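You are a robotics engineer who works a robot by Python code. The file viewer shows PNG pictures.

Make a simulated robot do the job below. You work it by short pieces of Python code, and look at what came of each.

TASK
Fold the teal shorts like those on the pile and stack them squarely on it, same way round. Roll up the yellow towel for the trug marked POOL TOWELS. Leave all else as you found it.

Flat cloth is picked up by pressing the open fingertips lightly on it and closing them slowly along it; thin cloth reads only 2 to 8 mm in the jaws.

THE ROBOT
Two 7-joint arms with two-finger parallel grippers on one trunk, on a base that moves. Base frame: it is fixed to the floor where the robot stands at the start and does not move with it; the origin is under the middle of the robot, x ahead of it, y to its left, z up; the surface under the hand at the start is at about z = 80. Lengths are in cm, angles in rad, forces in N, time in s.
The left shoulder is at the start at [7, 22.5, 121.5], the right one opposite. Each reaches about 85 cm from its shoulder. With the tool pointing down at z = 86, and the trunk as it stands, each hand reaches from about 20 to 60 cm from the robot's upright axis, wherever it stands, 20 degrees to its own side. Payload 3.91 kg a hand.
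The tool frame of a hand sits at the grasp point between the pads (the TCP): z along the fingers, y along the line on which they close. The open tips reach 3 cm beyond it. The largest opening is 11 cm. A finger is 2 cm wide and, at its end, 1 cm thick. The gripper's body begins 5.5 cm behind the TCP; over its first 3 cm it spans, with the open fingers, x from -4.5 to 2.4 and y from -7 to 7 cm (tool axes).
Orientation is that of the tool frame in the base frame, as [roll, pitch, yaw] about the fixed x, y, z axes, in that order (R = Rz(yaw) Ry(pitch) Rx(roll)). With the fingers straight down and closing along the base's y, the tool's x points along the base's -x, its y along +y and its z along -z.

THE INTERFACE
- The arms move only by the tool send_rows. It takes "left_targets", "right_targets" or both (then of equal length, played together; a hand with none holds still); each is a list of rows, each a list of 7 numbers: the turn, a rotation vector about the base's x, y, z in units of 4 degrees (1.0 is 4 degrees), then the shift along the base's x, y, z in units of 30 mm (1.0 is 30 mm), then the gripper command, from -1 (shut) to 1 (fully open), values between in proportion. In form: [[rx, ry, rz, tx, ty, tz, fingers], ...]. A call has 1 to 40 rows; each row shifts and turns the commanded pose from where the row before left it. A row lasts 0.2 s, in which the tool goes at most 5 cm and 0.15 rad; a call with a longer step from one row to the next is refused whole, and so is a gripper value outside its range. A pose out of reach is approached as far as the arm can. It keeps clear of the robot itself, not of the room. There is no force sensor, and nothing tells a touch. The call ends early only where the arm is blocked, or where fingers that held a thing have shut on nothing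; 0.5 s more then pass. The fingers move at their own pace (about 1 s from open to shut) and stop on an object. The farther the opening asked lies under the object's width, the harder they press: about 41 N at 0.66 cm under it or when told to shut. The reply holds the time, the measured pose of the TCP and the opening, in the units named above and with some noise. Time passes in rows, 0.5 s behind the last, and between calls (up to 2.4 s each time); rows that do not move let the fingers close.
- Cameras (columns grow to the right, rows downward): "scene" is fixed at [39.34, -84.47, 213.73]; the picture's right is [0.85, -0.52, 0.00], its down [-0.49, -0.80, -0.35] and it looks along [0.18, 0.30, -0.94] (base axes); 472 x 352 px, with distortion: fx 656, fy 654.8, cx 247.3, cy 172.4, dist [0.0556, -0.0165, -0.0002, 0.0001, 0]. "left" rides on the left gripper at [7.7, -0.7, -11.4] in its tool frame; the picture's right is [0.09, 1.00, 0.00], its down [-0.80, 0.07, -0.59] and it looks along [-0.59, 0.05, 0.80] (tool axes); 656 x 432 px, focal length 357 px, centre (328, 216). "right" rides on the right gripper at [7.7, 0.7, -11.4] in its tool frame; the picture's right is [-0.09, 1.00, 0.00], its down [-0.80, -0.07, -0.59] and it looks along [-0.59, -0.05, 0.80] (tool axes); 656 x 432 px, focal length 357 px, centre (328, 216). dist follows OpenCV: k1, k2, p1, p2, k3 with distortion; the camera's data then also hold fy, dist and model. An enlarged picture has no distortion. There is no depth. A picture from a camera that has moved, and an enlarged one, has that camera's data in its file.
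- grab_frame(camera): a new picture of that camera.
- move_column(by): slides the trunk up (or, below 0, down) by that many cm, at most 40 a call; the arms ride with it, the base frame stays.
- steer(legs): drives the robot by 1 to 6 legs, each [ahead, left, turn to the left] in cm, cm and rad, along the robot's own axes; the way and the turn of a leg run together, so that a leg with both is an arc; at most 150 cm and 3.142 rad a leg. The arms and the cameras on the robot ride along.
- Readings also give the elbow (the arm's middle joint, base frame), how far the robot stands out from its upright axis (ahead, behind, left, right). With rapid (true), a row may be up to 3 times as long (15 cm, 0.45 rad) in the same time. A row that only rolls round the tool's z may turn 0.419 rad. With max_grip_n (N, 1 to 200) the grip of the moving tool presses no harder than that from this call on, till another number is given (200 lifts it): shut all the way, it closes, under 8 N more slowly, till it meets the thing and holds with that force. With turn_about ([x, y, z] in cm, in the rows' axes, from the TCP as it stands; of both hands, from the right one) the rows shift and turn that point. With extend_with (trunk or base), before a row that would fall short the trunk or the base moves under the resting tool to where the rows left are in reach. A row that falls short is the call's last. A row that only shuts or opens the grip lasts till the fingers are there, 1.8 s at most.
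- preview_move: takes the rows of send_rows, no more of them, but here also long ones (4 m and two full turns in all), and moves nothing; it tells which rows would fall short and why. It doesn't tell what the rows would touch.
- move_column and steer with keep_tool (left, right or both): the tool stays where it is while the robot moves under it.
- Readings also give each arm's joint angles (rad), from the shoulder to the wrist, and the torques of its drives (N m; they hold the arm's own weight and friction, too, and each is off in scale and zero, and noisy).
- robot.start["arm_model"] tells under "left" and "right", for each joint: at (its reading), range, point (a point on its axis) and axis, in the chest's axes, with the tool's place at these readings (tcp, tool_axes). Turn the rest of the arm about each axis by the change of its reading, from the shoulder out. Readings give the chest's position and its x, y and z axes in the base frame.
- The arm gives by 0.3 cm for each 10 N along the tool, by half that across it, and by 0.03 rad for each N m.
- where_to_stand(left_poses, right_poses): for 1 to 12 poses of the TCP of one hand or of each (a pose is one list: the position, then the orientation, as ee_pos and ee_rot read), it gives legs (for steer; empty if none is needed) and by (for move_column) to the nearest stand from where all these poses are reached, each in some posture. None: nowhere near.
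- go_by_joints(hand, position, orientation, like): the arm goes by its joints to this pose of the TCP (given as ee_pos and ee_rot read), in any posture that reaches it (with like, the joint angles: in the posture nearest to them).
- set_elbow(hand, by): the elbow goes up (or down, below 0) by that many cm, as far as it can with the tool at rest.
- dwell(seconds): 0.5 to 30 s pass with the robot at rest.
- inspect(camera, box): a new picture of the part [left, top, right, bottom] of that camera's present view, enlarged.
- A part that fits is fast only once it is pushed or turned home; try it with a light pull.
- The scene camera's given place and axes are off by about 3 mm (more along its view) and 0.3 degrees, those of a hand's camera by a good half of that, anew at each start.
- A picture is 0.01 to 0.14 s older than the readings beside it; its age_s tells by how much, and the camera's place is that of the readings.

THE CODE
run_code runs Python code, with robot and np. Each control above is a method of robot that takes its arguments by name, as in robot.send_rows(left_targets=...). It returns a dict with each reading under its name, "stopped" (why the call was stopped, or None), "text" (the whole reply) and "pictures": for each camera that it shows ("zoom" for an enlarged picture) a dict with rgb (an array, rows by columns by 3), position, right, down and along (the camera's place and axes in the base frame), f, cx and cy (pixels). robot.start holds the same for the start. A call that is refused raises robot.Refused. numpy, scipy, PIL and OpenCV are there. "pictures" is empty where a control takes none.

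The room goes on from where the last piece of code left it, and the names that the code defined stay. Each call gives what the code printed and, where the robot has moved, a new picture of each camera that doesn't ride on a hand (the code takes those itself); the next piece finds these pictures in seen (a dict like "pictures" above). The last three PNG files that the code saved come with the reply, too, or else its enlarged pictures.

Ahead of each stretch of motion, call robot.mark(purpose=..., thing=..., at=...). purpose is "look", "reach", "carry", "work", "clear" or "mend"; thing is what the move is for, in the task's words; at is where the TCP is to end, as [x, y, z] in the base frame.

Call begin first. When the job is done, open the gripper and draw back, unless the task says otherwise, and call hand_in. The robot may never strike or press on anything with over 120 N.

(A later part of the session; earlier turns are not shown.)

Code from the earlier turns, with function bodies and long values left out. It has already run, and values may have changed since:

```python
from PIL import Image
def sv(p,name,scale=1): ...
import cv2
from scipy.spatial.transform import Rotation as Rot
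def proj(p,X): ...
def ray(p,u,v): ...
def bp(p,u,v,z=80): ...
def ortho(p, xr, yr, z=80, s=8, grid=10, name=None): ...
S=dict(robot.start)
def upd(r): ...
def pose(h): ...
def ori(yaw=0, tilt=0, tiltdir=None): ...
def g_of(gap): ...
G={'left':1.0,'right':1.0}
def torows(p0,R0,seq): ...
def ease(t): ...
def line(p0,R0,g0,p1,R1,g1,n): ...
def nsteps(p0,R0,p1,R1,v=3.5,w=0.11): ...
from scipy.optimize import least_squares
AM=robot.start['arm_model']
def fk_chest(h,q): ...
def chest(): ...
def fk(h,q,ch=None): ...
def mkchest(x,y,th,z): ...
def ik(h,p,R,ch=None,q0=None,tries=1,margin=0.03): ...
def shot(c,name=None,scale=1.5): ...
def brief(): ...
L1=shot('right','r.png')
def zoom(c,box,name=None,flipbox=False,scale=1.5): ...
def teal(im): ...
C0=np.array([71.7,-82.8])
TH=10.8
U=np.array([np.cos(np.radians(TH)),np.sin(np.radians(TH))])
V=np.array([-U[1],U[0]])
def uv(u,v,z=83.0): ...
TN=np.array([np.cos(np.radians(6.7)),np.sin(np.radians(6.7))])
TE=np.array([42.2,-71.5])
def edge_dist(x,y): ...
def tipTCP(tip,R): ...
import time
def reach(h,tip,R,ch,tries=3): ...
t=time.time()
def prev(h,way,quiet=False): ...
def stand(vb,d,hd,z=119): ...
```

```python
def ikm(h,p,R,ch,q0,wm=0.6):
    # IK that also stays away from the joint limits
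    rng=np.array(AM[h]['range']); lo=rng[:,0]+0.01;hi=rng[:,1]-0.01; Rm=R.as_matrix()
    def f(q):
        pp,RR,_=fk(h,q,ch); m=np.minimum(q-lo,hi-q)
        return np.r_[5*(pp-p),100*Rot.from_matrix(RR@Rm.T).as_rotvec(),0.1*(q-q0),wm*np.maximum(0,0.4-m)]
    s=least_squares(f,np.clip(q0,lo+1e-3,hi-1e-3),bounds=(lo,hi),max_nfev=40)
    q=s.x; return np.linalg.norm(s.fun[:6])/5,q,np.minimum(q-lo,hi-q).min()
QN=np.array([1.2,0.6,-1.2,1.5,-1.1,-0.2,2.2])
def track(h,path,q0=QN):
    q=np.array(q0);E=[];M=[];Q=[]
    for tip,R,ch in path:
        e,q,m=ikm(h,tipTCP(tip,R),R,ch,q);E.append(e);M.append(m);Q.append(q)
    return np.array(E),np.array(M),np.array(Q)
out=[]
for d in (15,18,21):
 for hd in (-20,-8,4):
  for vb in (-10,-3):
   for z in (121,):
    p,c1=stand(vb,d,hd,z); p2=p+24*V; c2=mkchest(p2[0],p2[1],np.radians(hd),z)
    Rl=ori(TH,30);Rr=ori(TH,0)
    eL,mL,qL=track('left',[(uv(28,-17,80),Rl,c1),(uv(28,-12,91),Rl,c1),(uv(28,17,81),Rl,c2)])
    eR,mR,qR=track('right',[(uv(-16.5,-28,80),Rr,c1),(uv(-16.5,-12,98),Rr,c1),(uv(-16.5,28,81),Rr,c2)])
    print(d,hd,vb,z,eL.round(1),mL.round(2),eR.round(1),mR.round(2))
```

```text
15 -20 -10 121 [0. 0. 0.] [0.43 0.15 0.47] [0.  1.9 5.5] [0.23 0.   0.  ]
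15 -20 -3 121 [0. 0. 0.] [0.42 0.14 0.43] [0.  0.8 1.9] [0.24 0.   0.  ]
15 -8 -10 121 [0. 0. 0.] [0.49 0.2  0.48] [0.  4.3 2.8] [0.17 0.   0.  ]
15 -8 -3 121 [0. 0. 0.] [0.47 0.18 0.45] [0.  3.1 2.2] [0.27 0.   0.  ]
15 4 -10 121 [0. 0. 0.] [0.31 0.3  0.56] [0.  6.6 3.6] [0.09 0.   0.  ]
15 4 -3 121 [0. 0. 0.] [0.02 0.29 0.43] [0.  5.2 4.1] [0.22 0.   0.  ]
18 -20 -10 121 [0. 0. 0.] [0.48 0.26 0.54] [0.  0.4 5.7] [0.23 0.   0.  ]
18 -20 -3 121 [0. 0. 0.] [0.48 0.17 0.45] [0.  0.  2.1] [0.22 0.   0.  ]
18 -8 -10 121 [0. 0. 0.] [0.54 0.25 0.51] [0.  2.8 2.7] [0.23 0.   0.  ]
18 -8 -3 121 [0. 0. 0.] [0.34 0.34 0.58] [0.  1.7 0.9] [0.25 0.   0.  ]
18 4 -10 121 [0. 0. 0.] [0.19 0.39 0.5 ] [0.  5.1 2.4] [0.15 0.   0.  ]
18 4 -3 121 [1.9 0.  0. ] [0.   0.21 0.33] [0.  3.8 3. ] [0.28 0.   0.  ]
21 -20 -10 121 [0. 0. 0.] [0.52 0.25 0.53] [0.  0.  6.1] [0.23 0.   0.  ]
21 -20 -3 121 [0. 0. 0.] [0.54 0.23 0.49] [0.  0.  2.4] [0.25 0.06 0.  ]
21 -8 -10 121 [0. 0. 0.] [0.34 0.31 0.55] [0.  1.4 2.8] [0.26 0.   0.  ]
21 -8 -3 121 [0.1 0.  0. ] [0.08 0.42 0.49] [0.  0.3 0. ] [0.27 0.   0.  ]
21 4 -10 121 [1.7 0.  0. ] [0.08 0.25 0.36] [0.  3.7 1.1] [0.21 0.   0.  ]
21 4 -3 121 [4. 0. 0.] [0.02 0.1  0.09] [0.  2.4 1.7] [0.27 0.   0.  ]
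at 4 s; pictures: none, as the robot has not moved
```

```python
def rmap(h,zt,R,zc,xs=range(75,20,-7),ys=range(30,-50,-10)):
    ch=mkchest(0,0,0,zc); print(h,'tip z',zt,'chest',zc); print('    ',*['%5d'%y for y in ys])
    for x in xs:
        row=[]
        for y in ys:
            e,q,m=ikm(h,tipTCP([x,y,zt],R),R,ch,QN)
            row.append('%5.2f'%m if e<0.2 else '    -')
        print('%4d'%x,*row)
rmap('right',80,ori(0),121);rmap('right',98,ori(0),121);rmap('right',80,ori(0),135);rmap('right',98,ori(0),135)
rmap('right',80,ori(0,30),121);rmap('right',98,ori(0,30),121);rmap('right',115,ori(0,30),135)
```

```text
right tip z 80 chest 121
        30    20    10     0   -10   -20   -30   -40
  75     -     -     -     -     -     -     -     -
  68     -     -     -     -     -     -     -     -
  61     -     -     -  0.08  0.22  0.18  0.24  0.22
  54     -     -  0.01  0.19  0.21  0.27  0.24  0.22
  47     -     -  0.12  0.17  0.26  0.27  0.25  0.27
  40     -     -  0.00  0.00  0.13  0.26  0.26  0.26
  33     -     -     -     -  0.00  0.23  0.25  0.25
  26     -     -     -     -     -  0.13  0.16  0.30
right tip z 98 chest 121
        30    20    10     0   -10   -20   -30   -40
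  75     -     -     -     -     -     -     -     -
  68     -     -     -     -     -     -     -     -
  61     -     -     -  0.16  0.18  0.20  0.15  0.07
  54     -     -  0.05  0.17  0.23  0.24  0.16  0.08
  47     -     -  0.03  0.03  0.15  0.22  0.12  0.01
  40     -     -     -     -  0.00  0.19  0.04     -
  33     -     -     -     -     -  0.04  0.00  0.28
  26     -     -     -     -     -     -     -  0.08
right tip z 80 chest 135
        30    20    10     0   -10   -20   -30   -40
  75     -     -     -     -     -     -     -     -
  68     -     -     -     -     -     -     -     -
  61     -     -     -     -  0.25  0.09  0.05     -
  54     -     -     -  0.23  0.32  0.37  0.38  0.40
  47     -     -  0.10  0.29  0.32  0.36  0.39  0.42
  40     -     -  0.23  0.27  0.32  0.38  0.42  0.48
  33     -  0.01  0.16  0.20  0.29  0.40  0.50  0.59
  26     -  0.04  0.05  0.13  0.30  0.48  0.54  0.65
right tip z 98 chest 135
        30    20    10     0   -10   -20   -30   -40
  75     -     -     -     -     -     -     -     -
  68     -     -     -     -     -     -     -     -
  61     -     -     -  0.12  0.29  0.25  0.24  0.13
  54     -     -  0.02  0.26  0.26  0.21  0.24  0.21
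  47     -     -  0.13  0.12  0.21  0.27  0.22  0.20
  40     -     -     -  0.00  0.05  0.23  0.22  0.18
  33     -     -     -     -     -  0.17  0.20  0.13
  26     -     -     -     -     -  0.03  0.07  0.23
right tip z 80 chest 121
        30    20    10     0   -10   -20   -30   -40
  75     -     -     -  0.18  0.47  0.63  0.59  0.24
  68     -     -  0.12  0.45  0.55  0.60  0.64  0.68
  61     -     -  0.29  0.42  0.48  0.57  0.65  0.70
  54     -  0.04  0.35  0.27  0.39  0.55  0.68  0.77
  47     -  0.09  0.07  0.06  0.29  0.46  0.46  0.58
  40     -  0.17  0.36  0.41  0.08  0.25  0.26  0.39
  33     -  0.22  0.26  0.34  0.20  0.07  0.10  0.24
  26     -  0.20  0.17  0.24  0.09     -  0.00  0.15
right tip z 98 chest 121
        30    20    10     0   -10   -20   -30   -40
  75     -     -     -  0.25  0.28  0.28  0.34  0.37
  68     -     -  0.12  0.16  0.21  0.24  0.29  0.33
  61     -     -  0.13  0.18  0.25  0.25  0.27  0.32
  54     -     -     -  0.00  0.09  0.30  0.28  0.28
  47     -     -     -     -     -  0.17  0.20  0.30
  40     -     -     -     -     -     -  0.01  0.17
  33     -     -     -     -     -     -     -  0.00
  26     -     -     -     -     -     -     -     -
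right tip z 115 chest 135
        30    20    10     0   -10   -20   -30   -40
  75     -     -     -  0.23  0.23  0.29  0.30  0.31
  68     -     -  0.08  0.15  0.16  0.19  0.21  0.28
  61     -     -  0.10  0.15  0.18  0.19  0.26  0.24
  54     -     -     -  0.00  0.07  0.24  0.24  0.22
  47     -     -     -     -     -  0.15  0.15  0.20
  40     -     -     -     -     -     -  0.00  0.17
  33     -     -     -     -     -     -     -  0.00
  26     -     -     -     -     -     -     -     -
at 4 s; pictures: none, as the robot has not moved
```

```python
def best_for(tipsL,tipsR,ds,hds,vbs,zs,tl=30,tr=0,top=6):
    out=[]
    for d in ds:
     for hd in hds:
      for vb in vbs:
       for z in zs:
        p,c=stand(vb,d,hd,z)
        eR,mR,qR=track('right',[(t,ori(TH,tr),c) for t in tipsR])
        if eR.max()>0.2: continue
        eL,mL,qL=track('left',[(t,ori(TH,tl),c) for t in tipsL])
        if eL.max()>0.2: continue
        out.append((round(min(mL.min(),mR.min()),2),d,hd,vb,z,mL.round(2),mR.round(2),qL[-1].round(2),qR[-1].round(2)))
    out.sort(key=lambda x:-x[0])
    for o in out[:top]: print(*o)
t=time.time()
print('grasp');best_for([uv(28,-17,80),uv(28,-13,90)],[uv(-16.5,-28,80),uv(-16.5,-17,97)],(12,16,20),(-35,-25,-15),(-10,0,10),(122,129),top=10)
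print('release');best_for([uv(28,13,90),uv(28,17,81)],[uv(-16.5,17,97),uv(-16.5,28,81)],(12,16,20),(-35,-25,-15),(25,35,45),(122,129),top=10)
print(time.time()-t)
```

```text
grasp
0.25 20 -35 0 129 [0.66 0.38] [0.26 0.25] [ 1.1   0.9  -1.24  1.18 -1.07 -0.67  2.43] [ 1.84 -0.14 -1.89  1.68 -1.18  0.23  2.6 ]
0.24 12 -25 10 129 [0.43 0.29] [0.28 0.24] [ 1.12  0.37 -1.15  0.98 -1.16 -0.93  2.46] [ 1.86  0.49 -1.96  2.18 -1.22  0.07  2.59]
0.24 16 -35 0 129 [0.56 0.33] [0.25 0.24] [ 1.14  0.96 -1.34  1.36 -1.13 -0.68  2.61] [ 1.82 -0.06 -1.85  1.85 -1.22  0.16  2.68]
0.24 16 -35 10 129 [0.53 0.3 ] [0.24 0.27] [ 1.16  0.63 -1.25  1.04 -1.16 -0.77  2.55] [ 1.84  0.19 -1.94  1.87 -1.19  0.17  2.44]
0.24 20 -35 10 129 [0.25 0.57] [0.25 0.24] [ 0.9   0.52 -0.64  0.91 -0.88 -1.11  1.9 ] [ 1.81  0.1  -1.92  1.69 -1.22  0.2   2.36]
0.23 20 -25 0 122 [0.52 0.23] [0.24 0.23] [ 1.31  0.62 -1.28  1.02 -1.23 -0.67  2.4 ] [ 2.07  0.08 -1.89  1.89 -1.15  0.39  2.77]
0.23 20 -25 0 129 [0.39 0.42] [0.26 0.23] [ 1.15  0.59 -1.21  0.95 -1.03 -0.73  2.25] [ 1.81  0.07 -1.88  1.83 -1.23  0.16  2.7 ]
0.21 12 -35 0 129 [0.44 0.22] [0.24 0.21] [ 0.99  0.98 -1.17  1.51 -1.23 -0.79  2.7 ] [ 1.87 -0.01 -1.88  2.02 -1.16  0.14  2.79]
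0.21 16 -25 10 122 [0.39 0.21] [0.26 0.32] [ 1.2   0.33 -0.96  0.85 -1.25 -1.    2.32] [ 2.13  0.4  -2.01  2.09 -1.14  0.35  2.59]
0.21 20 -35 0 122 [0.47 0.21] [0.23 0.27] [ 1.33  0.94 -1.39  1.26 -1.24 -0.58  2.57] [ 2.07 -0.12 -1.86  1.74 -1.13  0.44  2.66]
release
0.32 16 -25 45 129 [0.32 0.35] [0.34 0.35] [ 1.04  0.04 -1.05  0.39 -0.57 -0.87  1.86] [ 1.43  0.09 -2.1   1.82 -1.07 -0.26  2.64]
0.27 20 -25 45 122 [0.27 0.4 ] [0.31 0.29] [ 1.09  0.07 -0.8   0.44 -0.5  -1.02  1.59] [ 1.65  0.05 -2.04  1.84 -1.1  -0.04  2.71]
0.26 12 -35 45 129 [0.26 0.52] [0.31 0.37] [ 0.97  0.44 -1.2   0.93 -0.93 -0.92  2.45] [ 1.42 -0.03 -2.12  1.84 -1.08 -0.27  2.6 ]
0.26 20 -35 45 122 [0.29 0.44] [0.31 0.26] [ 1.22  0.4  -1.33  0.66 -1.01 -0.69  2.4 ] [ 1.64 -0.13 -2.02  1.7  -1.1   0.01  2.59]
0.25 20 -35 45 129 [0.37 0.39] [0.25 0.26] [ 1.09  0.28 -1.21  0.43 -0.74 -0.71  2.12] [ 1.39 -0.13 -2.04  1.53 -1.11 -0.15  2.44]
0.24 12 -25 45 129 [0.4  0.51] [0.24 0.3 ] [ 1.1   0.12 -1.39  0.61 -0.86 -0.77  2.37] [ 1.39  0.15 -2.1   1.94 -1.1  -0.36  2.69]
0.22 16 -35 45 129 [0.37 0.58] [0.22 0.32] [ 1.06  0.39 -1.3   0.72 -0.87 -0.77  2.38] [ 1.41 -0.07 -2.08  1.69 -1.1  -0.21  2.53]
0.21 16 -25 45 122 [0.34 0.49] [0.3  0.21] [ 1.2   0.14 -1.25  0.57 -0.96 -0.81  2.28] [ 1.63  0.11 -2.04  1.98 -1.12 -0.12  2.78]
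0.18 20 -25 35 129 [0.43 0.6 ] [0.24 0.18] [ 1.13  0.34 -1.45  0.64 -0.81 -0.59  2.27] [ 1.31 -0.21 -1.99  1.52 -1.2  -0.24  2.69]
0.16 20 -25 35 122 [0.26 0.45] [0.2  0.16] [ 1.32  0.43 -1.64  0.85 -1.01 -0.5   2.53] [ 1.53 -0.21 -1.93  1.68 -1.23 -0.08  2.84]
14.989923238754272
at 4 s; pictures: none, as the robot has not moved
```

```python
def leg_to(cur,tgt):
    x,y,th=cur; dth=(tgt[2]-th+np.pi)%(2*np.pi)-np.pi
    c,s=np.cos(th),np.sin(th); d=np.array([[c,s],[-s,c]])@(np.array(tgt[:2])-[x,y])
    if abs(dth)>1e-4:
        A=np.sin(dth)/dth;B=(1-np.cos(dth))/dth
        d=np.linalg.solve(np.array([[A,-B],[B,A]]),d)
    return [float(d[0]),float(d[1]),float(dth)]
def drive(*tg,**kw):
    cur=list(S['robot x, y, heading']);legs=[]
    for t in tg: legs.append(leg_to(cur,t));cur=list(t)
    r=upd(robot.steer(legs=legs,**kw)); return r
pA,_=stand(8,17,-27); print(pA)
robot.mark(purpose='reach',thing='the teal shorts',at=[float(v) for v in uv(28,-17,83)])
r=upd(robot.move_column(by=7)); print(r['stopped'])
r=drive([10,-50,0],[pA[0],pA[1],np.radians(-27)]); print(r['text'])
L2=shot('left','l.png')
```

```text
[ 26.49645286 -83.53127637]
None
t: 11.1
left_ee_pos: [74.84, -101.77, 104.13]
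left_ee_rot: [3.14, -0.003, 2.663]
left_finger_gap: 11.0
left_joint angles: [1.868, 0.33, -1.922, 1.515, -1.333, 0.293, 2.742]
left_joint torques: [18.13, 2.09, 6.86, -2.25, -0.02, -0.09, -0.07]
left_elbow: [70.7, -73.2, 136.3]
right_ee_pos: [38.04, -158.11, 134.97]
right_ee_rot: [-3.142, 0.489, 1.7]
right_finger_gap: 11.0
right_joint angles: [-0.04, 2.442, 0.016, 1.361, -1.342, 0.487, 2.534]
right_joint torques: [10.37, 12.1, 5.56, -5.71, 0.45, -0.53, 0.09]
right_elbow: [15.3, -125.8, 151.4]
trunk travel left (down, up): [-78.0, 16.0]
robot x, y, heading: [25.44, -84.04, -0.479]
stands out: [57.0, 26.0, 38.0, 66.0]
chest position: [26.05, -84.68, 128.49]
chest axes: [[0.888, -0.4599, -0.0044], [0.4599, 0.888, 0.0026], [0.0027, -0.0043, 1.0]]
at 11 s; pictures: scene, l.png
```

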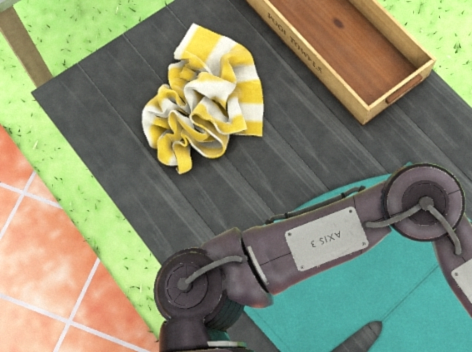

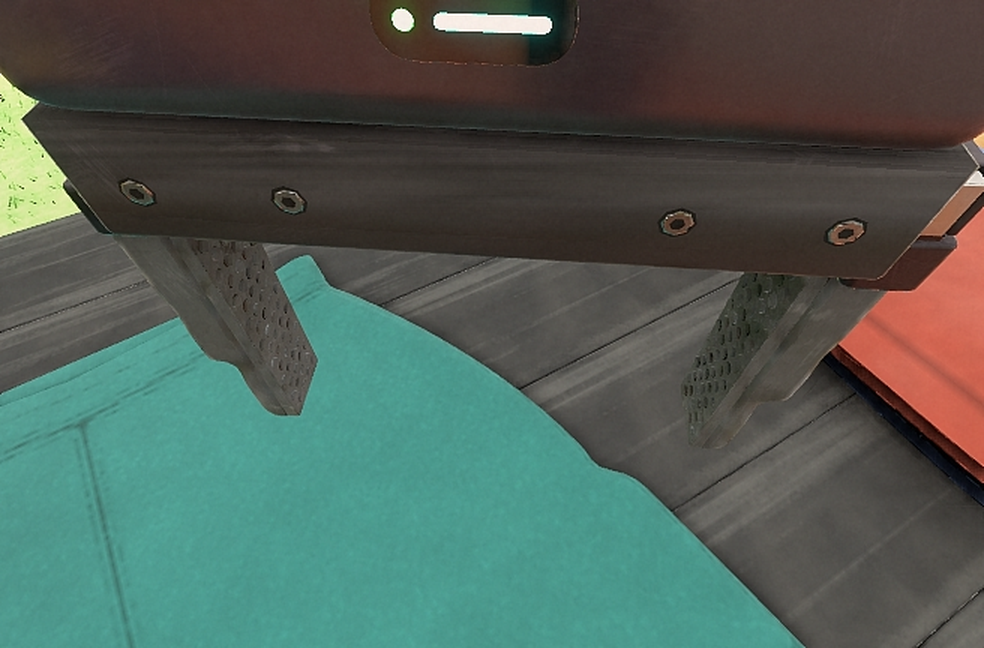

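```python
a=ortho(L2,(60,125),(-145,-65),s=10,grid=5,name='o.png')
def spline(h,way,v=3.6,w=0.11,g=None,n=None,start=None):
    # way: list of (pos,R,grip); a rounded path from the present pose, eased at both ends
    p0,R0=start[:2] if start else pose(h); g0=start[2] if start else G[h]
    P=[np.array(p0,float)]+[np.array(x[0],float) for x in way]; Rs=[R0]+[x[1] for x in way]; Gs=[g0]+[x[2] for x in way]
    L=[max(np.linalg.norm(P[i+1]-P[i])/v,(Rs[i+1]*Rs[i].inv()).magnitude()/w,1e-3) for i in range(len(way))]
    T=np.r_[0,np.cumsum(L)]; n=n or max(2,int(np.ceil(T[-1]))); T=T/T[-1]
    from scipy.interpolate import PchipInterpolator
    from scipy.spatial.transform import Slerp
    f=PchipInterpolator(T,np.array(P)); sl=Slerp(T,Rot.concatenate(Rs))
    out=[]
    for i in range(1,n+1):
        t=min(1.0,ease(i/n)); out.append((f(t),sl(t),float(np.interp(t,T,Gs))))
    return out
def build(seqs):
    kw={}
    n=max(len(s) for s in seqs.values())
    for h,s in seqs.items():
        s=list(s)+[s[-1]]*(n-len(s)); p,R=CMD.get(h) or pose(h); kw[h+'_targets']=torows(p,R,s)
    return kw
CMD={}
def plan(ways,v=3.6,w=0.11,n=None):
    st={h:(*(CMD.get(h) or pose(h)),G[h]) for h in ways}
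    n=n or max(len(spline(h,x,v,w,start=st[h])) for h,x in ways.items())
    return {h:spline(h,x,v,w,n=n,start=st[h]) for h,x in ways.items()}
def pv(seqs): 
    t=robot.preview_move(**build(seqs))['text']; print('preview:',t); return t=='every row is in reach'
def run(seqs,**kw):
    r=upd(robot.send_rows(**build(seqs),**kw))
    for h,s in seqs.items():
        G[h]=s[-1][2]
        p,R=pose(h); print(h,'err',(p-s[-1][0]).round(2),'rot',round((R*s[-1][1].inv()).magnitude(),3),'gap',S[h+'_finger_gap'],'q',S[h+'_joint angles'])
    if r['stopped']: print('STOPPED',r['stopped'])
    return r
sq=plan({'right':[([47,-135,120],ori(-12,8),1)]}); pv(sq)
sq2=plan({'right':[([47,-135,120],ori(-12,8),1),(uv(-16.3,-29.8,90),ori(TH),0)]}); pv(sq2)
```

```text
preview: every row is in reach
preview: right hand would fall short: row 21, 22, 23 (row 21: joint 1, 2 at its end (1 is at the shoulder); short by 3.3 cm and 0.035 rad; another posture of the arm reaches the last pose; with extend_with the robot looks for a place from which the rows are in reach)
at 11 s; pictures: scene, o.png
```

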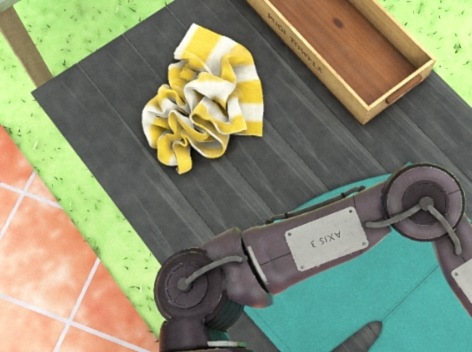

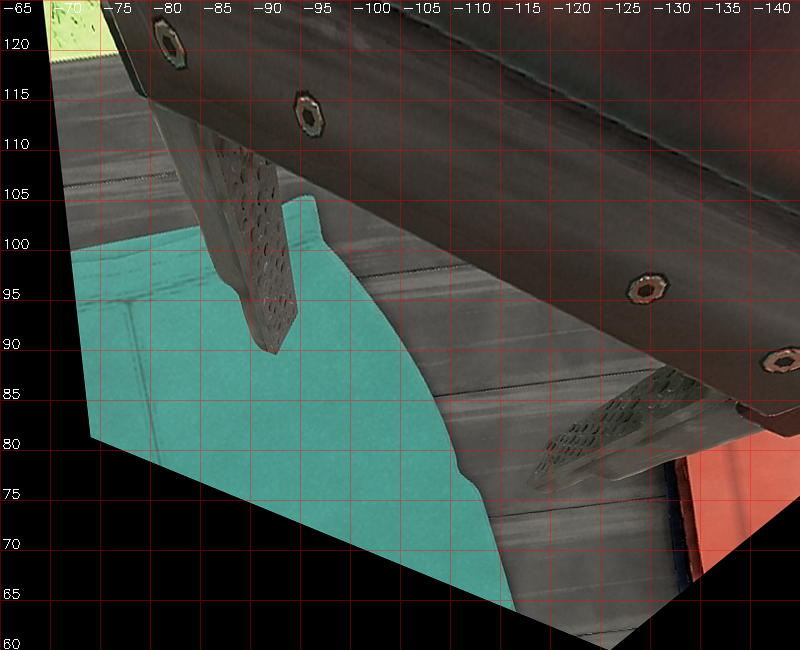

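```python
QR=np.array([1.8,0.1,-1.9,1.7,-1.2,0.2,2.4])
for p,R in [([53,-133,117],ori(-18,13)),([55,-130,115],ori(-22,13)),([55,-130,118],ori(-22,15)),([57,-128,114],ori(-25,15))]:
    e,q,m=ikm('right',np.array(p,float),R,None,QR); print(p,round(e,2),q.round(2),round(m,2))
    q0=np.array(S['right_joint angles']); print([fk('right',q0+(q-q0)*t)[0].round(0).tolist() for t in (0.25,0.5,0.75)])
```

```text
[53, -133, 117] 0.0 [ 2.56  1.05 -2.31  1.97 -1.37  0.33  2.23] 0.09
[[26.0, -157.0, 121.0], [38.0, -148.0, 110.0], [51.0, -136.0, 111.0]]
[55, -130, 115] 0.0 [ 2.49  0.97 -2.29  2.01 -1.29  0.3   2.43] 0.17
[[27.0, -157.0, 120.0], [41.0, -147.0, 109.0], [54.0, -134.0, 110.0]]
[55, -130, 118] 0.0 [ 2.57  0.96 -2.29  2.02 -1.31  0.34  2.43] 0.15
[[27.0, -157.0, 120.0], [41.0, -147.0, 110.0], [54.0, -133.0, 113.0]]
[57, -128, 114] 0.0 [ 2.44  0.9  -2.26  2.03 -1.23  0.25  2.58] 0.23
[[28.0, -157.0, 119.0], [42.0, -146.0, 108.0], [56.0, -132.0, 110.0]]
at 11 s; pictures: none, as the robot has not moved
```

```python
p,R=[55,-130,117],ori(-22,15)
robot.mark(purpose='reach',thing='the teal shorts',at=p)
r=upd(robot.go_by_joints(hand='right',position=p,orientation=[float(x) for x in R.as_euler('xyz')],like=[2.5,0.96,-2.29,2.0,-1.3,0.32,2.43])); brief()
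L3=shot('right','r.png')
ortho(L3,(55,105),(-170,-120),z=83,name='o.png',s=16,grid=5)
```

```text
t 16.7 stopped None
left [74.86, -101.69, 104.15] [3.142, -0.002, 2.663] gap 11.0 q [1.871, 0.326, -1.925, 1.515, -1.33, 0.295, 2.745] elb [70.7, -73.2, 136.4]
right [55.07, -129.97, 117.0] [3.14, 0.258, 2.761] gap 11.0 q [2.515, 1.002, -2.225, 2.033, -1.344, 0.298, 2.426] elb [20.3, -134.2, 142.0]
base [25.44, -84.03, -0.479] chest [26.12, -84.5, 128.51] out [57.0, 26.0, 38.0, 55.0]
at 17 s; pictures: scene, r.png, o.png
```

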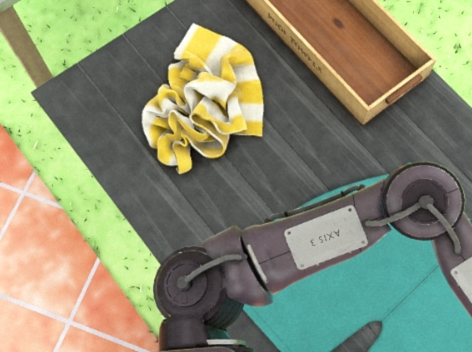

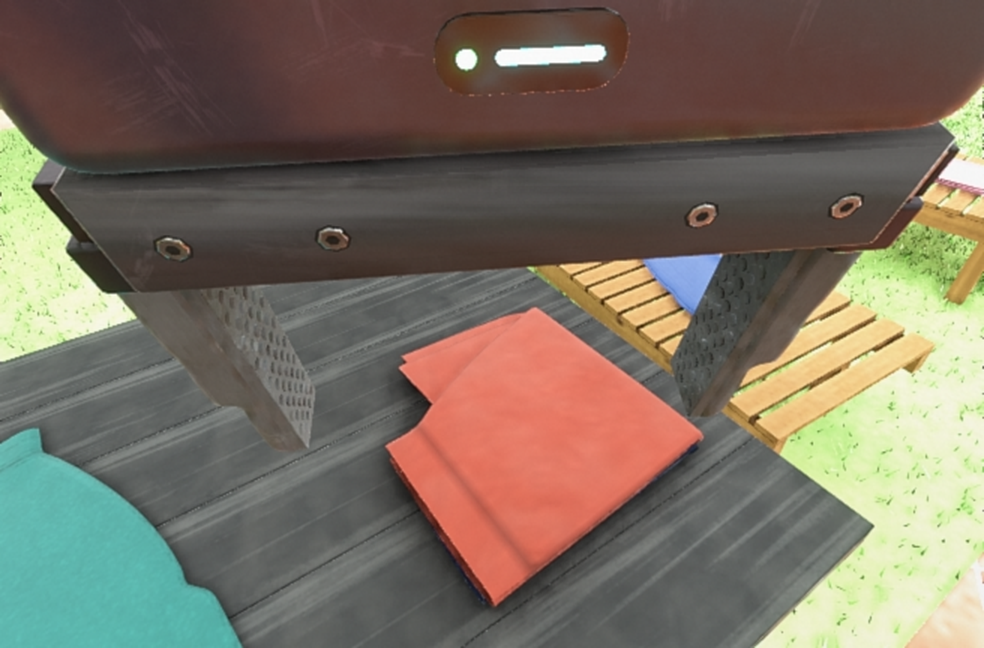

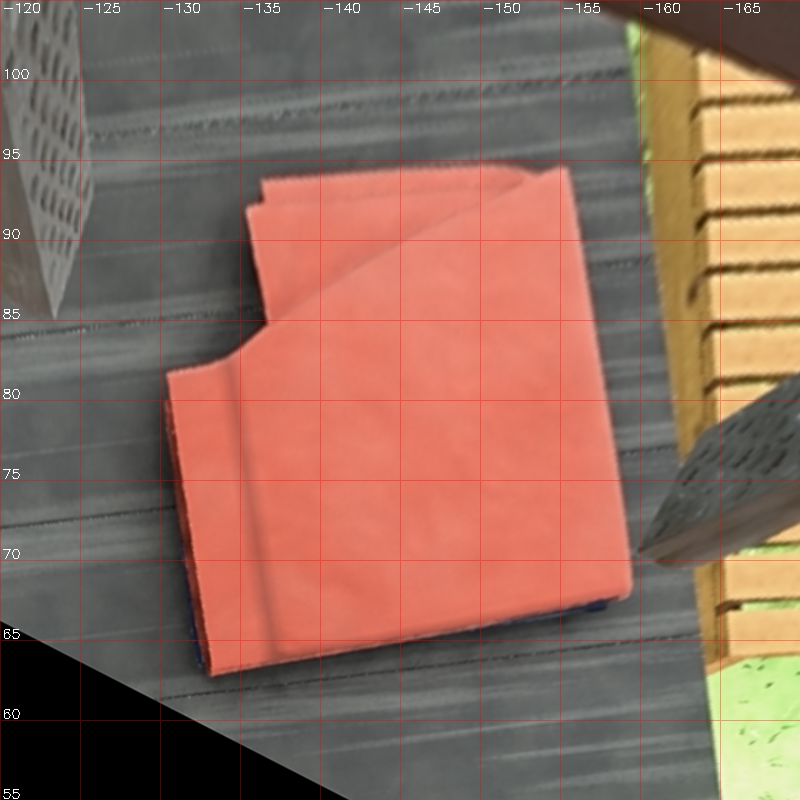

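```python
PILE=dict(wo=(82.0,-130.5),wc=(63.1,-133.3),fn=(67.8,-159.5),ff=(95.0,-155.8),z=82.6)
RL=ori(TH,27);RR=ori(TH,0)
tl=tipTCP(uv(27.8,-18.3,85),RL); tr=tipTCP(uv(-16.6,-30.0,85),RR)
sq=plan({'left':[(tl,RL,g_of(5))],'right':[(tr,RR,g_of(5))]})
if pv(sq):
    robot.mark(purpose='reach',thing='the teal shorts',at=tr.tolist())
    run(sq)
    A=shot('left','l.png');B=shot('right','r.png')
```

```text
preview: every row is in reach
left err [ 0.33 -0.12 -0.16] rot 0.005 gap 4.99 q [1.316, 0.017, -1.92, 0.216, -0.967, -0.112, 2.552]
right err [-0.08 -0.03  0.01] rot 0.007 gap 4.99 q [1.695, 0.412, -2.215, 1.7, -0.967, 0.03, 2.169]
at 20 s; pictures: scene, l.png, r.png
```

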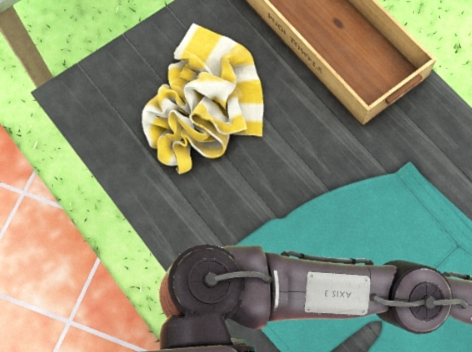

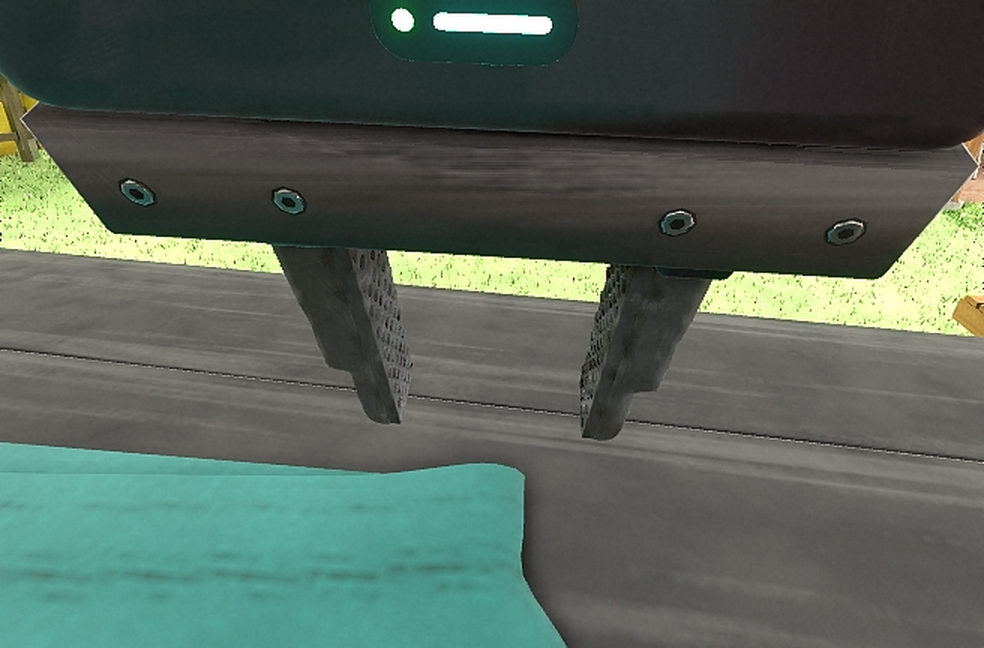

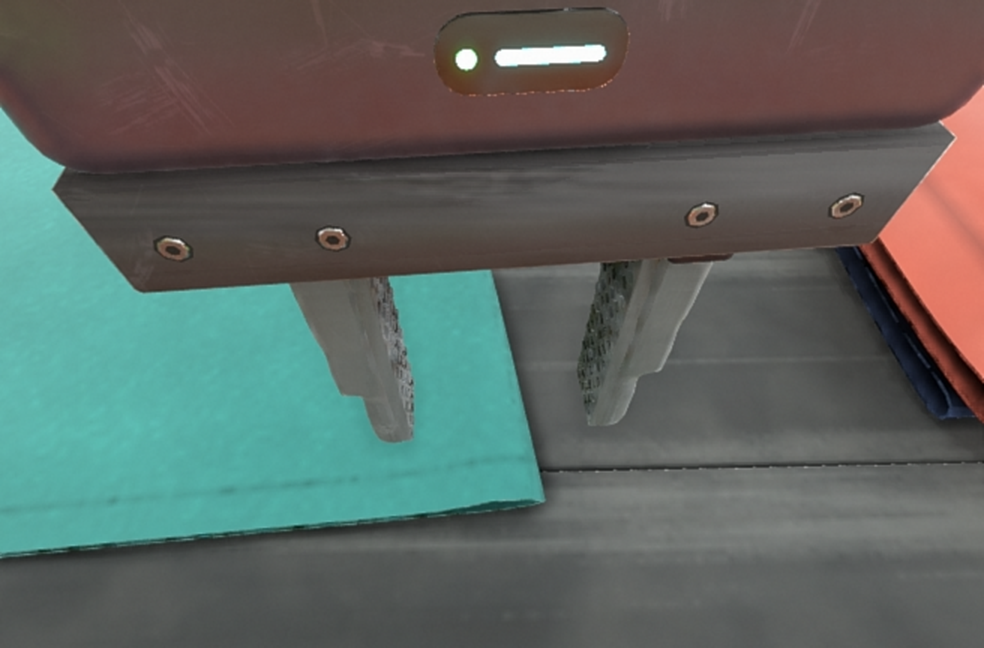

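```python
def orthof(p,O,ang,ur,vr,z=80,s=20,grid=2,name=None,lab=True):
    a=np.radians(ang);Uu=np.array([np.cos(a),np.sin(a)]);Vv=np.array([-Uu[1],Uu[0]])
    us=np.arange(ur[1],ur[0],-1/s); vs=np.arange(vr[1],vr[0],-1/s)
    A_,B_=np.meshgrid(us,vs,indexing='ij')
    X=np.stack([O[0]+A_*Uu[0]+B_*Vv[0],O[1]+A_*Uu[1]+B_*Vv[1],np.full_like(A_,z)],-1)
    m=proj(p,X).astype(np.float32); im=np.ascontiguousarray(cv2.remap(p['rgb'],m[...,0],m[...,1],cv2.INTER_CUBIC))
    if grid:
        ov=im.copy()
        for x in np.arange(np.ceil(ur[0]/grid)*grid,ur[1]+1e-6,grid):
            r=int(round((ur[1]-x)*s)); cv2.line(ov,(0,r),(im.shape[1],r),(255,0,0),1)
            for I in(im,ov): cv2.putText(I,'%g'%x,(2,r-2),0,0.42,(255,255,255),1)
        for y in np.arange(np.ceil(vr[0]/grid)*grid,vr[1]+1e-6,grid):
            c=int(round((vr[1]-y)*s)); cv2.line(ov,(c,0),(c,im.shape[0]),(255,0,0),1)
            for I in(im,ov): cv2.putText(I,'%g'%y,(c+2,12),0,0.42,(255,255,255),1)
        im=cv2.addWeighted(im,0.7,ov,0.3,0)
    if name: Image.fromarray(im).save(name)
    return im
def side(ims,name):
    H=max(i.shape[0] for i in ims); Image.fromarray(np.hstack([np.pad(i,((0,H-i.shape[0]),(0,6),(0,0))) for i in ims])).save(name)
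side([orthof(A,C0,TH,(20,36),(-26,-10),z=80.2,s=30),orthof(B,C0,TH,(-24,-8),(-38,-22),z=80.2,s=30)],'o.png')
# table height from the hem corner seen from three places
def tri(obs):
    Am=np.zeros((3,3));b=np.zeros(3)
    for p,u,v in obs:
        d=ray(p,u,v);M=np.eye(3)-np.outer(d,d);Am+=M;b+=M@p['position']
    X=np.linalg.solve(Am,b); return X,[round(float(np.linalg.norm(np.cross(X-p['position'],ray(p,u,v)))),2) for p,u,v in obs]
def px(u,v): return 655.5-u/1.5,431.5-v/1.5
print(tri([(B,*px(545,503)),(L1,*px(607,438))]))
print(tri([(A,*px(523,575)),(L2,*px(329,285)),(L3,*px(43,452))]))
```

```text
(array([  59.63562676, -117.44099178,   80.41842719]), [0.05, 0.05])
(array([101.02955532, -97.29646304,  79.93478269]), [0.11, 0.15, 0.06])
at 20 s; pictures: o.png
```

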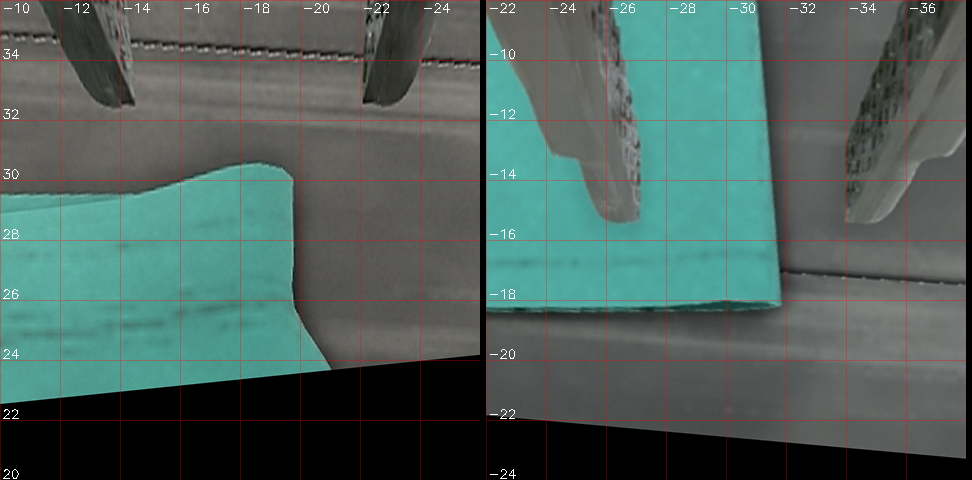

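```python
tl=tipTCP(uv(28.0,-17.7,80.0),RL); tr=tipTCP(uv(-16.6,-29.5,79.85),RR)
print(S['left_joint torques'],S['right_joint torques'])
sq=plan({'left':[(tl,RL,g_of(5))],'right':[(tr,RR,g_of(5))]},n=5)
if pv(sq):
    robot.mark(purpose='reach',thing='the teal shorts',at=tr.tolist())
    run(sq); print(S['left_joint torques'],S['right_joint torques'])
    A=shot('left','l.png');B=shot('right','r.png');brief();print(tl,tr)
```

```text
[21.63, 1.05, 0.06, -3.37, 0.51, -0.29, -0.12] [18.03, -0.26, 6.86, -0.29, 0.03, -0.02, 0.04]
preview: every row is in reach
left err [-0.02 -0.11  0.72] rot 0.014 gap 4.99 q [1.248, -0.07, -2.564, 0.171, -0.785, 0.319, 3.002]
right err [ 0.01 -0.08  0.36] rot 0.011 gap 4.99 q [1.585, 0.37, -2.225, 1.593, -0.918, 0.009, 2.124]
[14.63, 2.07, -0.65, -3.67, -0.4, 0.78, 0.12] [14.53, -0.07, 4.61, 0.04, 0.22, 0.01, -0.01]
t 21.6 stopped None
left [101.16, -95.31, 83.39] [3.138, 0.485, -2.957] gap 4.99 q [1.248, -0.07, -2.564, 0.171, -0.785, 0.319, 3.002] elb [65.5, -83.0, 116.9]
right [60.93, -114.97, 83.21] [3.131, -0.003, -2.955] gap 4.99 q [1.585, 0.37, -2.225, 1.593, -0.918, 0.009, 2.124] elb [42.6, -128.8, 127.1]
base [25.44, -84.04, -0.479] chest [26.04, -84.43, 127.89] out [76.0, 26.0, 29.0, 40.0]
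[101.18284505 -95.19501554  82.67301957] [  60.92178042 -114.88800372   82.85      ]
at 22 s; pictures: scene, l.png, r.png
```

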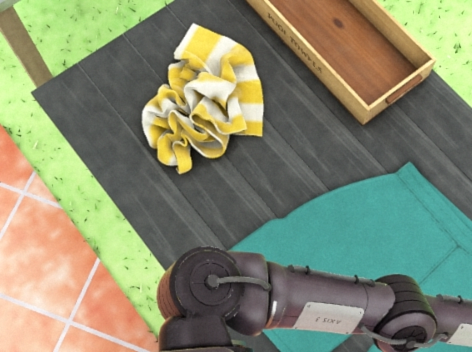

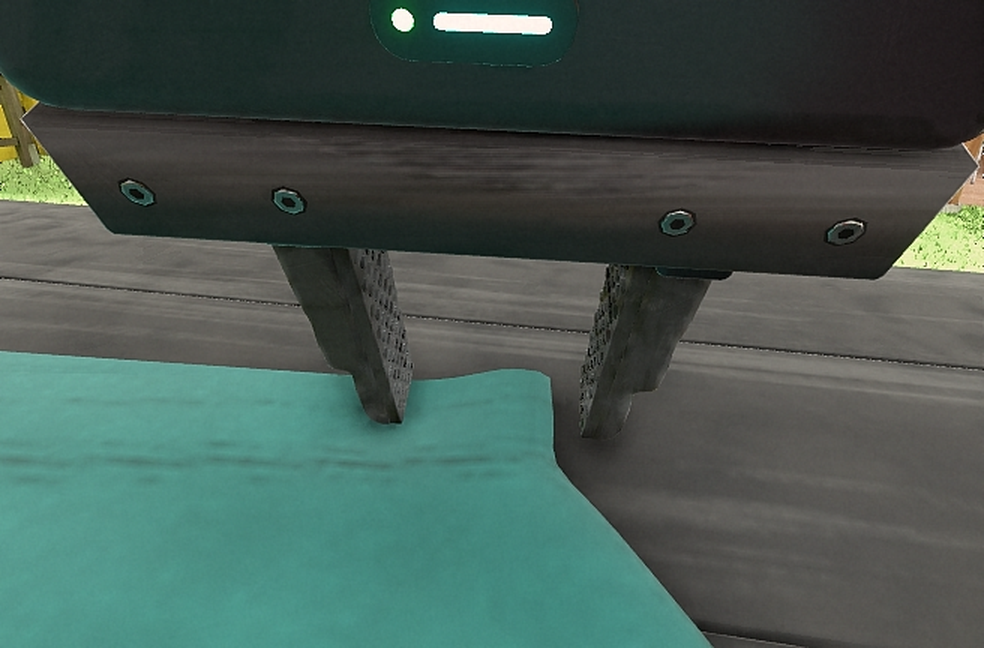

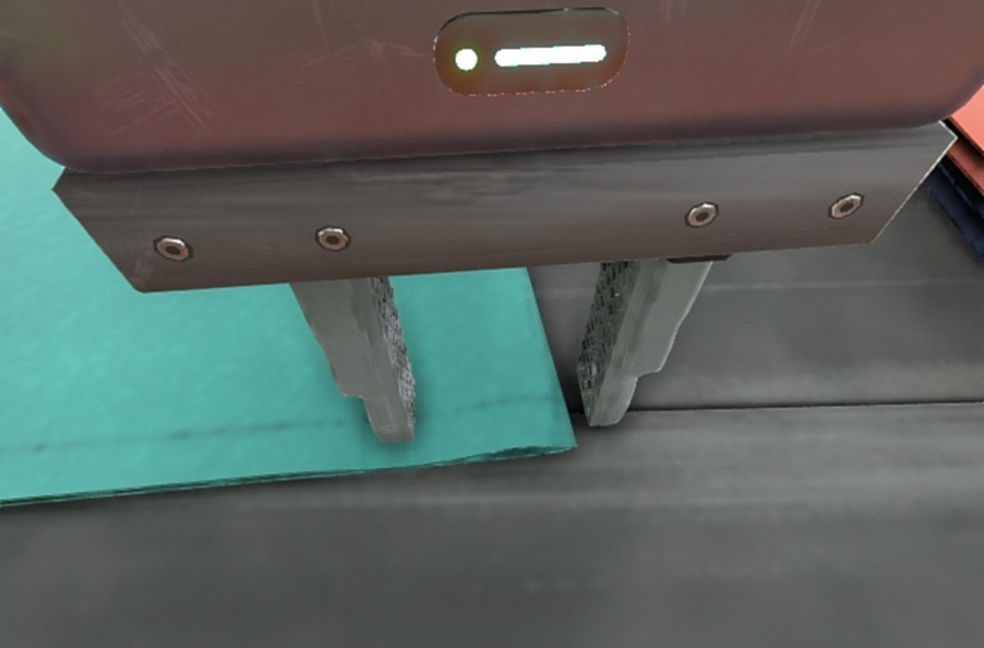

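```python
CMD={'left':(tl,RL),'right':(tr,RR)}
def pinch(start,R,gap0,shift,dz=0,n=7):
    out=[]; start=np.array(start,float); shift=np.array(shift,float)
    gaps=list(np.linspace(gap0,1.4,n+1)[1:])+[0,0,0]
    pg=gap0
    for i,gp in enumerate(gaps):
        fr=(gap0-max(pg,0.6))/(gap0-0.6)
        out.append((start+shift*fr+[0,0,dz],R,g_of(gp))); pg=gp
    return out
sv3=np.r_[V,0]
sq={'left':pinch(tl,RL,5,1.8*sv3,0.25),'right':pinch(tr,RR,5,1.8*sv3,0.08)}
if pv(sq):
    robot.mark(purpose='work',thing='the teal shorts',at=sq['right'][-1][0].tolist())
    run(sq); CMD={h:sq[h][-1][:2] for h in sq}
    A=shot('left','l.png');B=shot('right','r.png');brief()
```

```text
preview: every row is in reach
left err [-0.24 -0.08  0.49] rot 0.013 gap 0.52 q [1.286, 0.168, -1.915, 0.454, -0.892, -0.206, 2.62]
right err [ 0.11 -0.14  0.34] rot 0.008 gap 0.44 q [1.541, 0.375, -2.154, 1.618, -0.974, -0.061, 2.143]
t 23.9 stopped None
left [100.61, -93.51, 83.41] [-3.135, 0.482, -2.953] gap 0.52 q [1.286, 0.168, -1.915, 0.454, -0.892, -0.206, 2.62] elb [69.0, -77.69, 118.8]
right [60.69, -113.26, 83.27] [3.142, 0.007, -2.957] gap 0.44 q [1.541, 0.375, -2.154, 1.618, -0.974, -0.061, 2.143] elb [42.5, -128.8, 125.9]
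base [25.44, -84.04, -0.479] chest [26.09, -84.4, 127.84] out [74.0, 26.0, 33.0, 40.0]
at 24 s; pictures: scene, l.png, r.png
```

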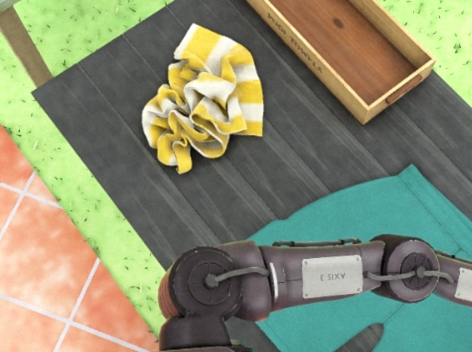

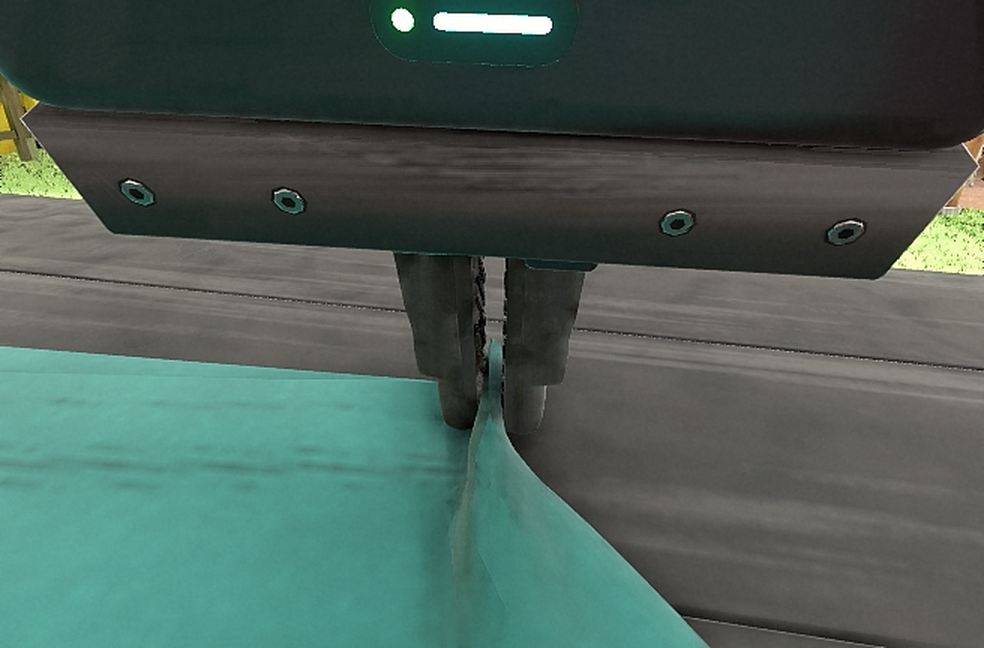

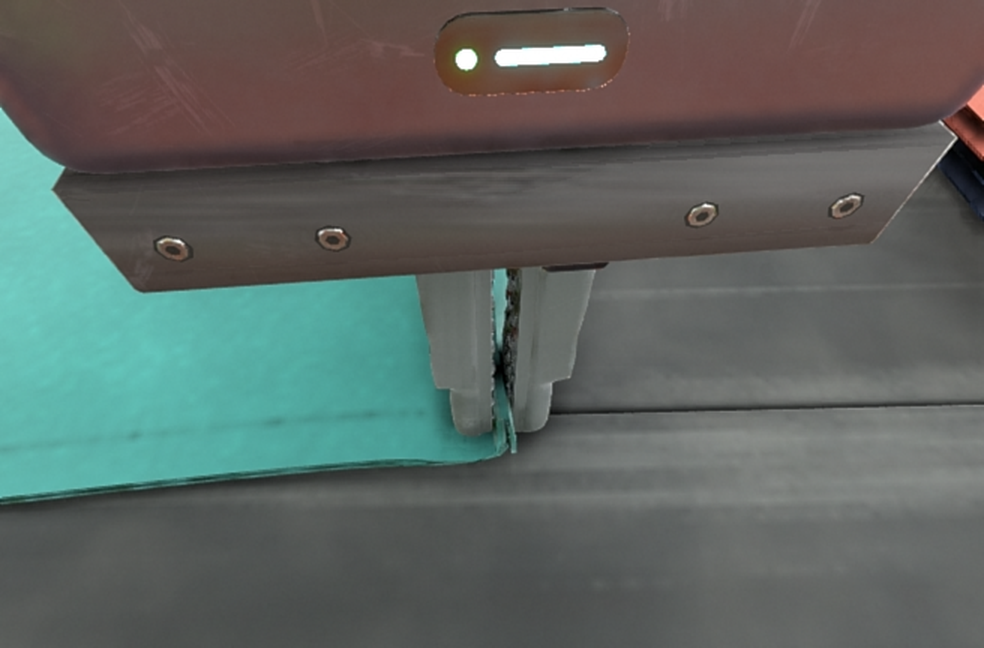

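```python
def lean(R,deg,heading):
    td=np.radians(heading); return Rot.from_rotvec(np.array([np.sin(td),-np.cos(td),0])*np.radians(deg))*R
b=np.array(S['robot x, y, heading'])
for gl,fw in((24,0),(30,0),(34,2),(38,3)):
    p2=b[:2]+gl*V+fw*U; c2=mkchest(p2[0],p2[1],b[2],128)
    o=[]
    for lt in(0,15,30):
        e,m,q=track('right',[(uv(-16.6,27,81),lean(RR,lt,TH-90),c2)],S['right_joint angles']); o.append(('R',lt,e.round(1)[0],m.round(2)[0]))
    for lt in(0,15,30):
        e,m,q=track('left',[(uv(28,15,81),lean(ori(TH,32),lt,TH-90),c2)],S['left_joint angles']); o.append(('L',lt,e.round(1)[0],m.round(2)[0]))
    print(gl,fw,round(edge_dist(*p2),1),[tuple(str(x) for x in y) for y in o])
RL2=ori(TH,32)
sq=plan({'left':[(tipTCP(uv(28,-15.2,84),RL2),RL2,-1),(tipTCP(uv(28,-12.5,88),RL2),RL2,-1)],'right':[(uv(-16.6,-26,83+7),RR,-1),(uv(-16.6,-16,83+17),RR,-1)]},v=2.8)
pv(sq)
```

```text
24 0 19.8 [('R', '0', '0.0', '0.08'), ('R', '15', '2.3', '0.0'), ('R', '30', '7.0', '0.0'), ('L', '0', '0.0', '0.39'), ('L', '15', '0.0', '0.39'), ('L', '30', '0.0', '0.39')]
30 0 20.3 [('R', '0', '0.0', '0.23'), ('R', '15', '0.0', '0.0'), ('R', '30', '4.5', '0.0'), ('L', '0', '0.0', '0.4'), ('L', '15', '0.0', '0.39'), ('L', '30', '0.0', '0.39')]
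34 2 18.5 [('R', '0', '0.0', '0.29'), ('R', '15', '0.0', '0.1'), ('R', '30', '2.6', '0.0'), ('L', '0', '0.0', '0.24'), ('L', '15', '0.0', '0.39'), ('L', '30', '0.0', '0.39')]
38 3 17.8 [('R', '0', '0.0', '0.33'), ('R', '15', '0.0', '0.18'), ('R', '30', '0.9', '0.0'), ('L', '0', '0.0', '0.19'), ('L', '15', '0.0', '0.39'), ('L', '30', '0.0', '0.39')]
preview: every row is in reach
at 24 s; pictures: scene
```

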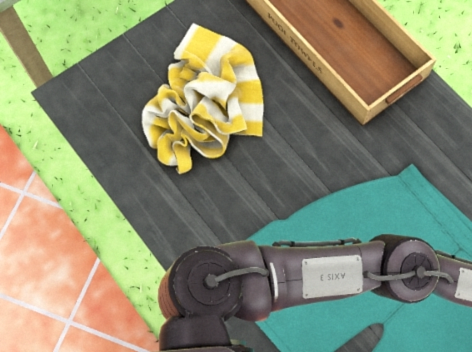

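```python
robot.mark(purpose='work',thing='the teal shorts',at=sq['right'][-1][0].tolist())
run(sq); CMD={h:sq[h][-1][:2] for h in sq}
A=shot('left','l.png');B=shot('right','r.png');brief()
```

```text
left err [-0.48  0.38  0.32] rot 0.009 gap 0.52 q [1.426, 0.501, -1.826, 1.033, -1.012, -0.475, 2.745]
right err [0.07 0.07 0.03] rot 0.003 gap 0.44 q [1.854, 0.237, -1.909, 1.965, -1.215, 0.147, 2.615]
t 26.7 stopped None
left [99.5, -89.75, 90.86] [-3.136, 0.564, -2.955] gap 0.52 q [1.426, 0.501, -1.826, 1.033, -1.012, -0.475, 2.745] elb [72.0, -68.4, 124.0]
right [58.46, -101.56, 100.03] [3.14, 0.002, -2.955] gap 0.44 q [1.854, 0.237, -1.909, 1.965, -1.215, 0.147, 2.615] elb [44.6, -125.1, 136.1]
base [25.44, -84.03, -0.479] chest [26.31, -84.32, 128.45] out [71.0, 26.0, 43.0, 34.0]
at 27 s; pictures: scene, l.png, r.png
```

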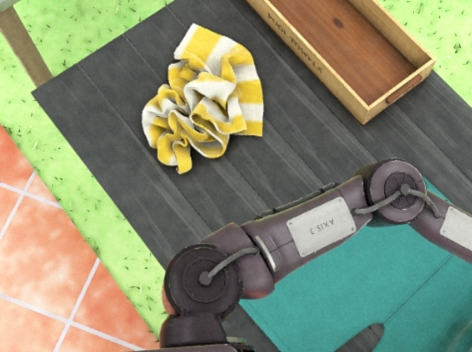

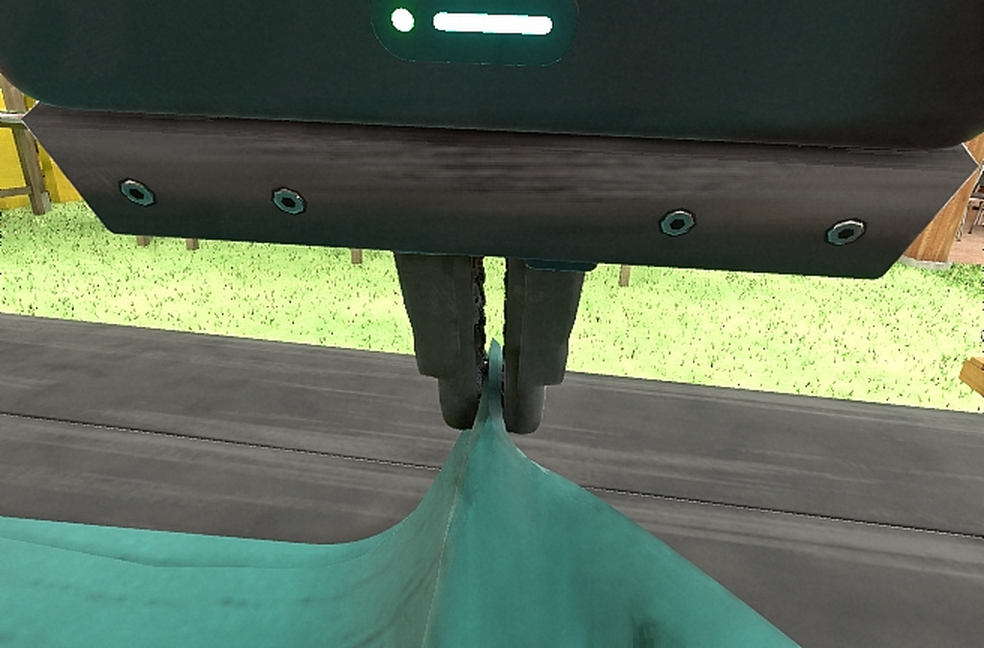

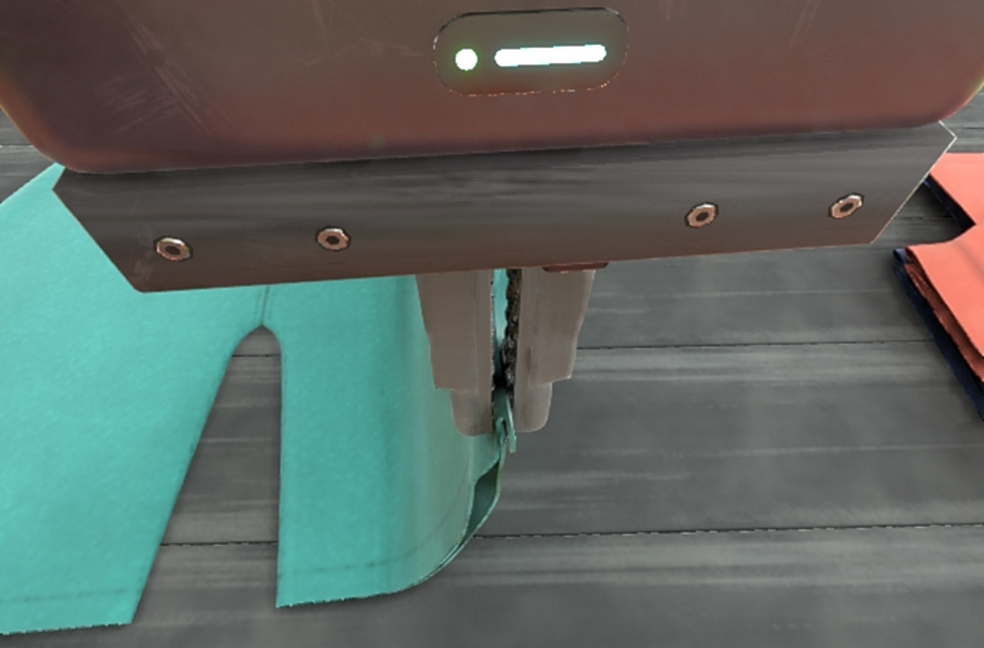

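```python
def touv(p): d=np.array(p[:2])-C0; return np.round([d@U,d@V],2)
def tip(h): p,R=pose(h); return p+3*R.as_matrix()[:,2]
b=np.array(S['robot x, y, heading'])
p2=b[:2]+23*V+0.4*U
robot.mark(purpose='work',thing='the teal shorts',at=(pose('right')[0]+np.r_[23*V,0]).tolist())
r=drive([p2[0],p2[1],b[2]]); CMD={}; brief()
print(touv(tip('left')),touv(tip('right')))
A=shot('left','l.png');B=shot('right','r.png')
```

```text
t 29.5 stopped None
left [95.46, -67.26, 90.87] [-3.136, 0.564, -2.953] gap 0.52 q [1.426, 0.501, -1.826, 1.031, -1.011, -0.475, 2.745] elb [67.9, -46.0, 124.0]
right [54.37, -79.08, 99.99] [3.14, 0.002, -2.955] gap 0.44 q [1.852, 0.237, -1.911, 1.965, -1.215, 0.145, 2.615] elb [40.5, -102.7, 136.1]
base [21.61, -61.7, -0.477] chest [22.25, -61.78, 128.45] out [71.0, 26.0, 43.0, 34.0]
[27.85 10.8 ] [-16.32   6.91]
at 30 s; pictures: scene, l.png, r.png
```

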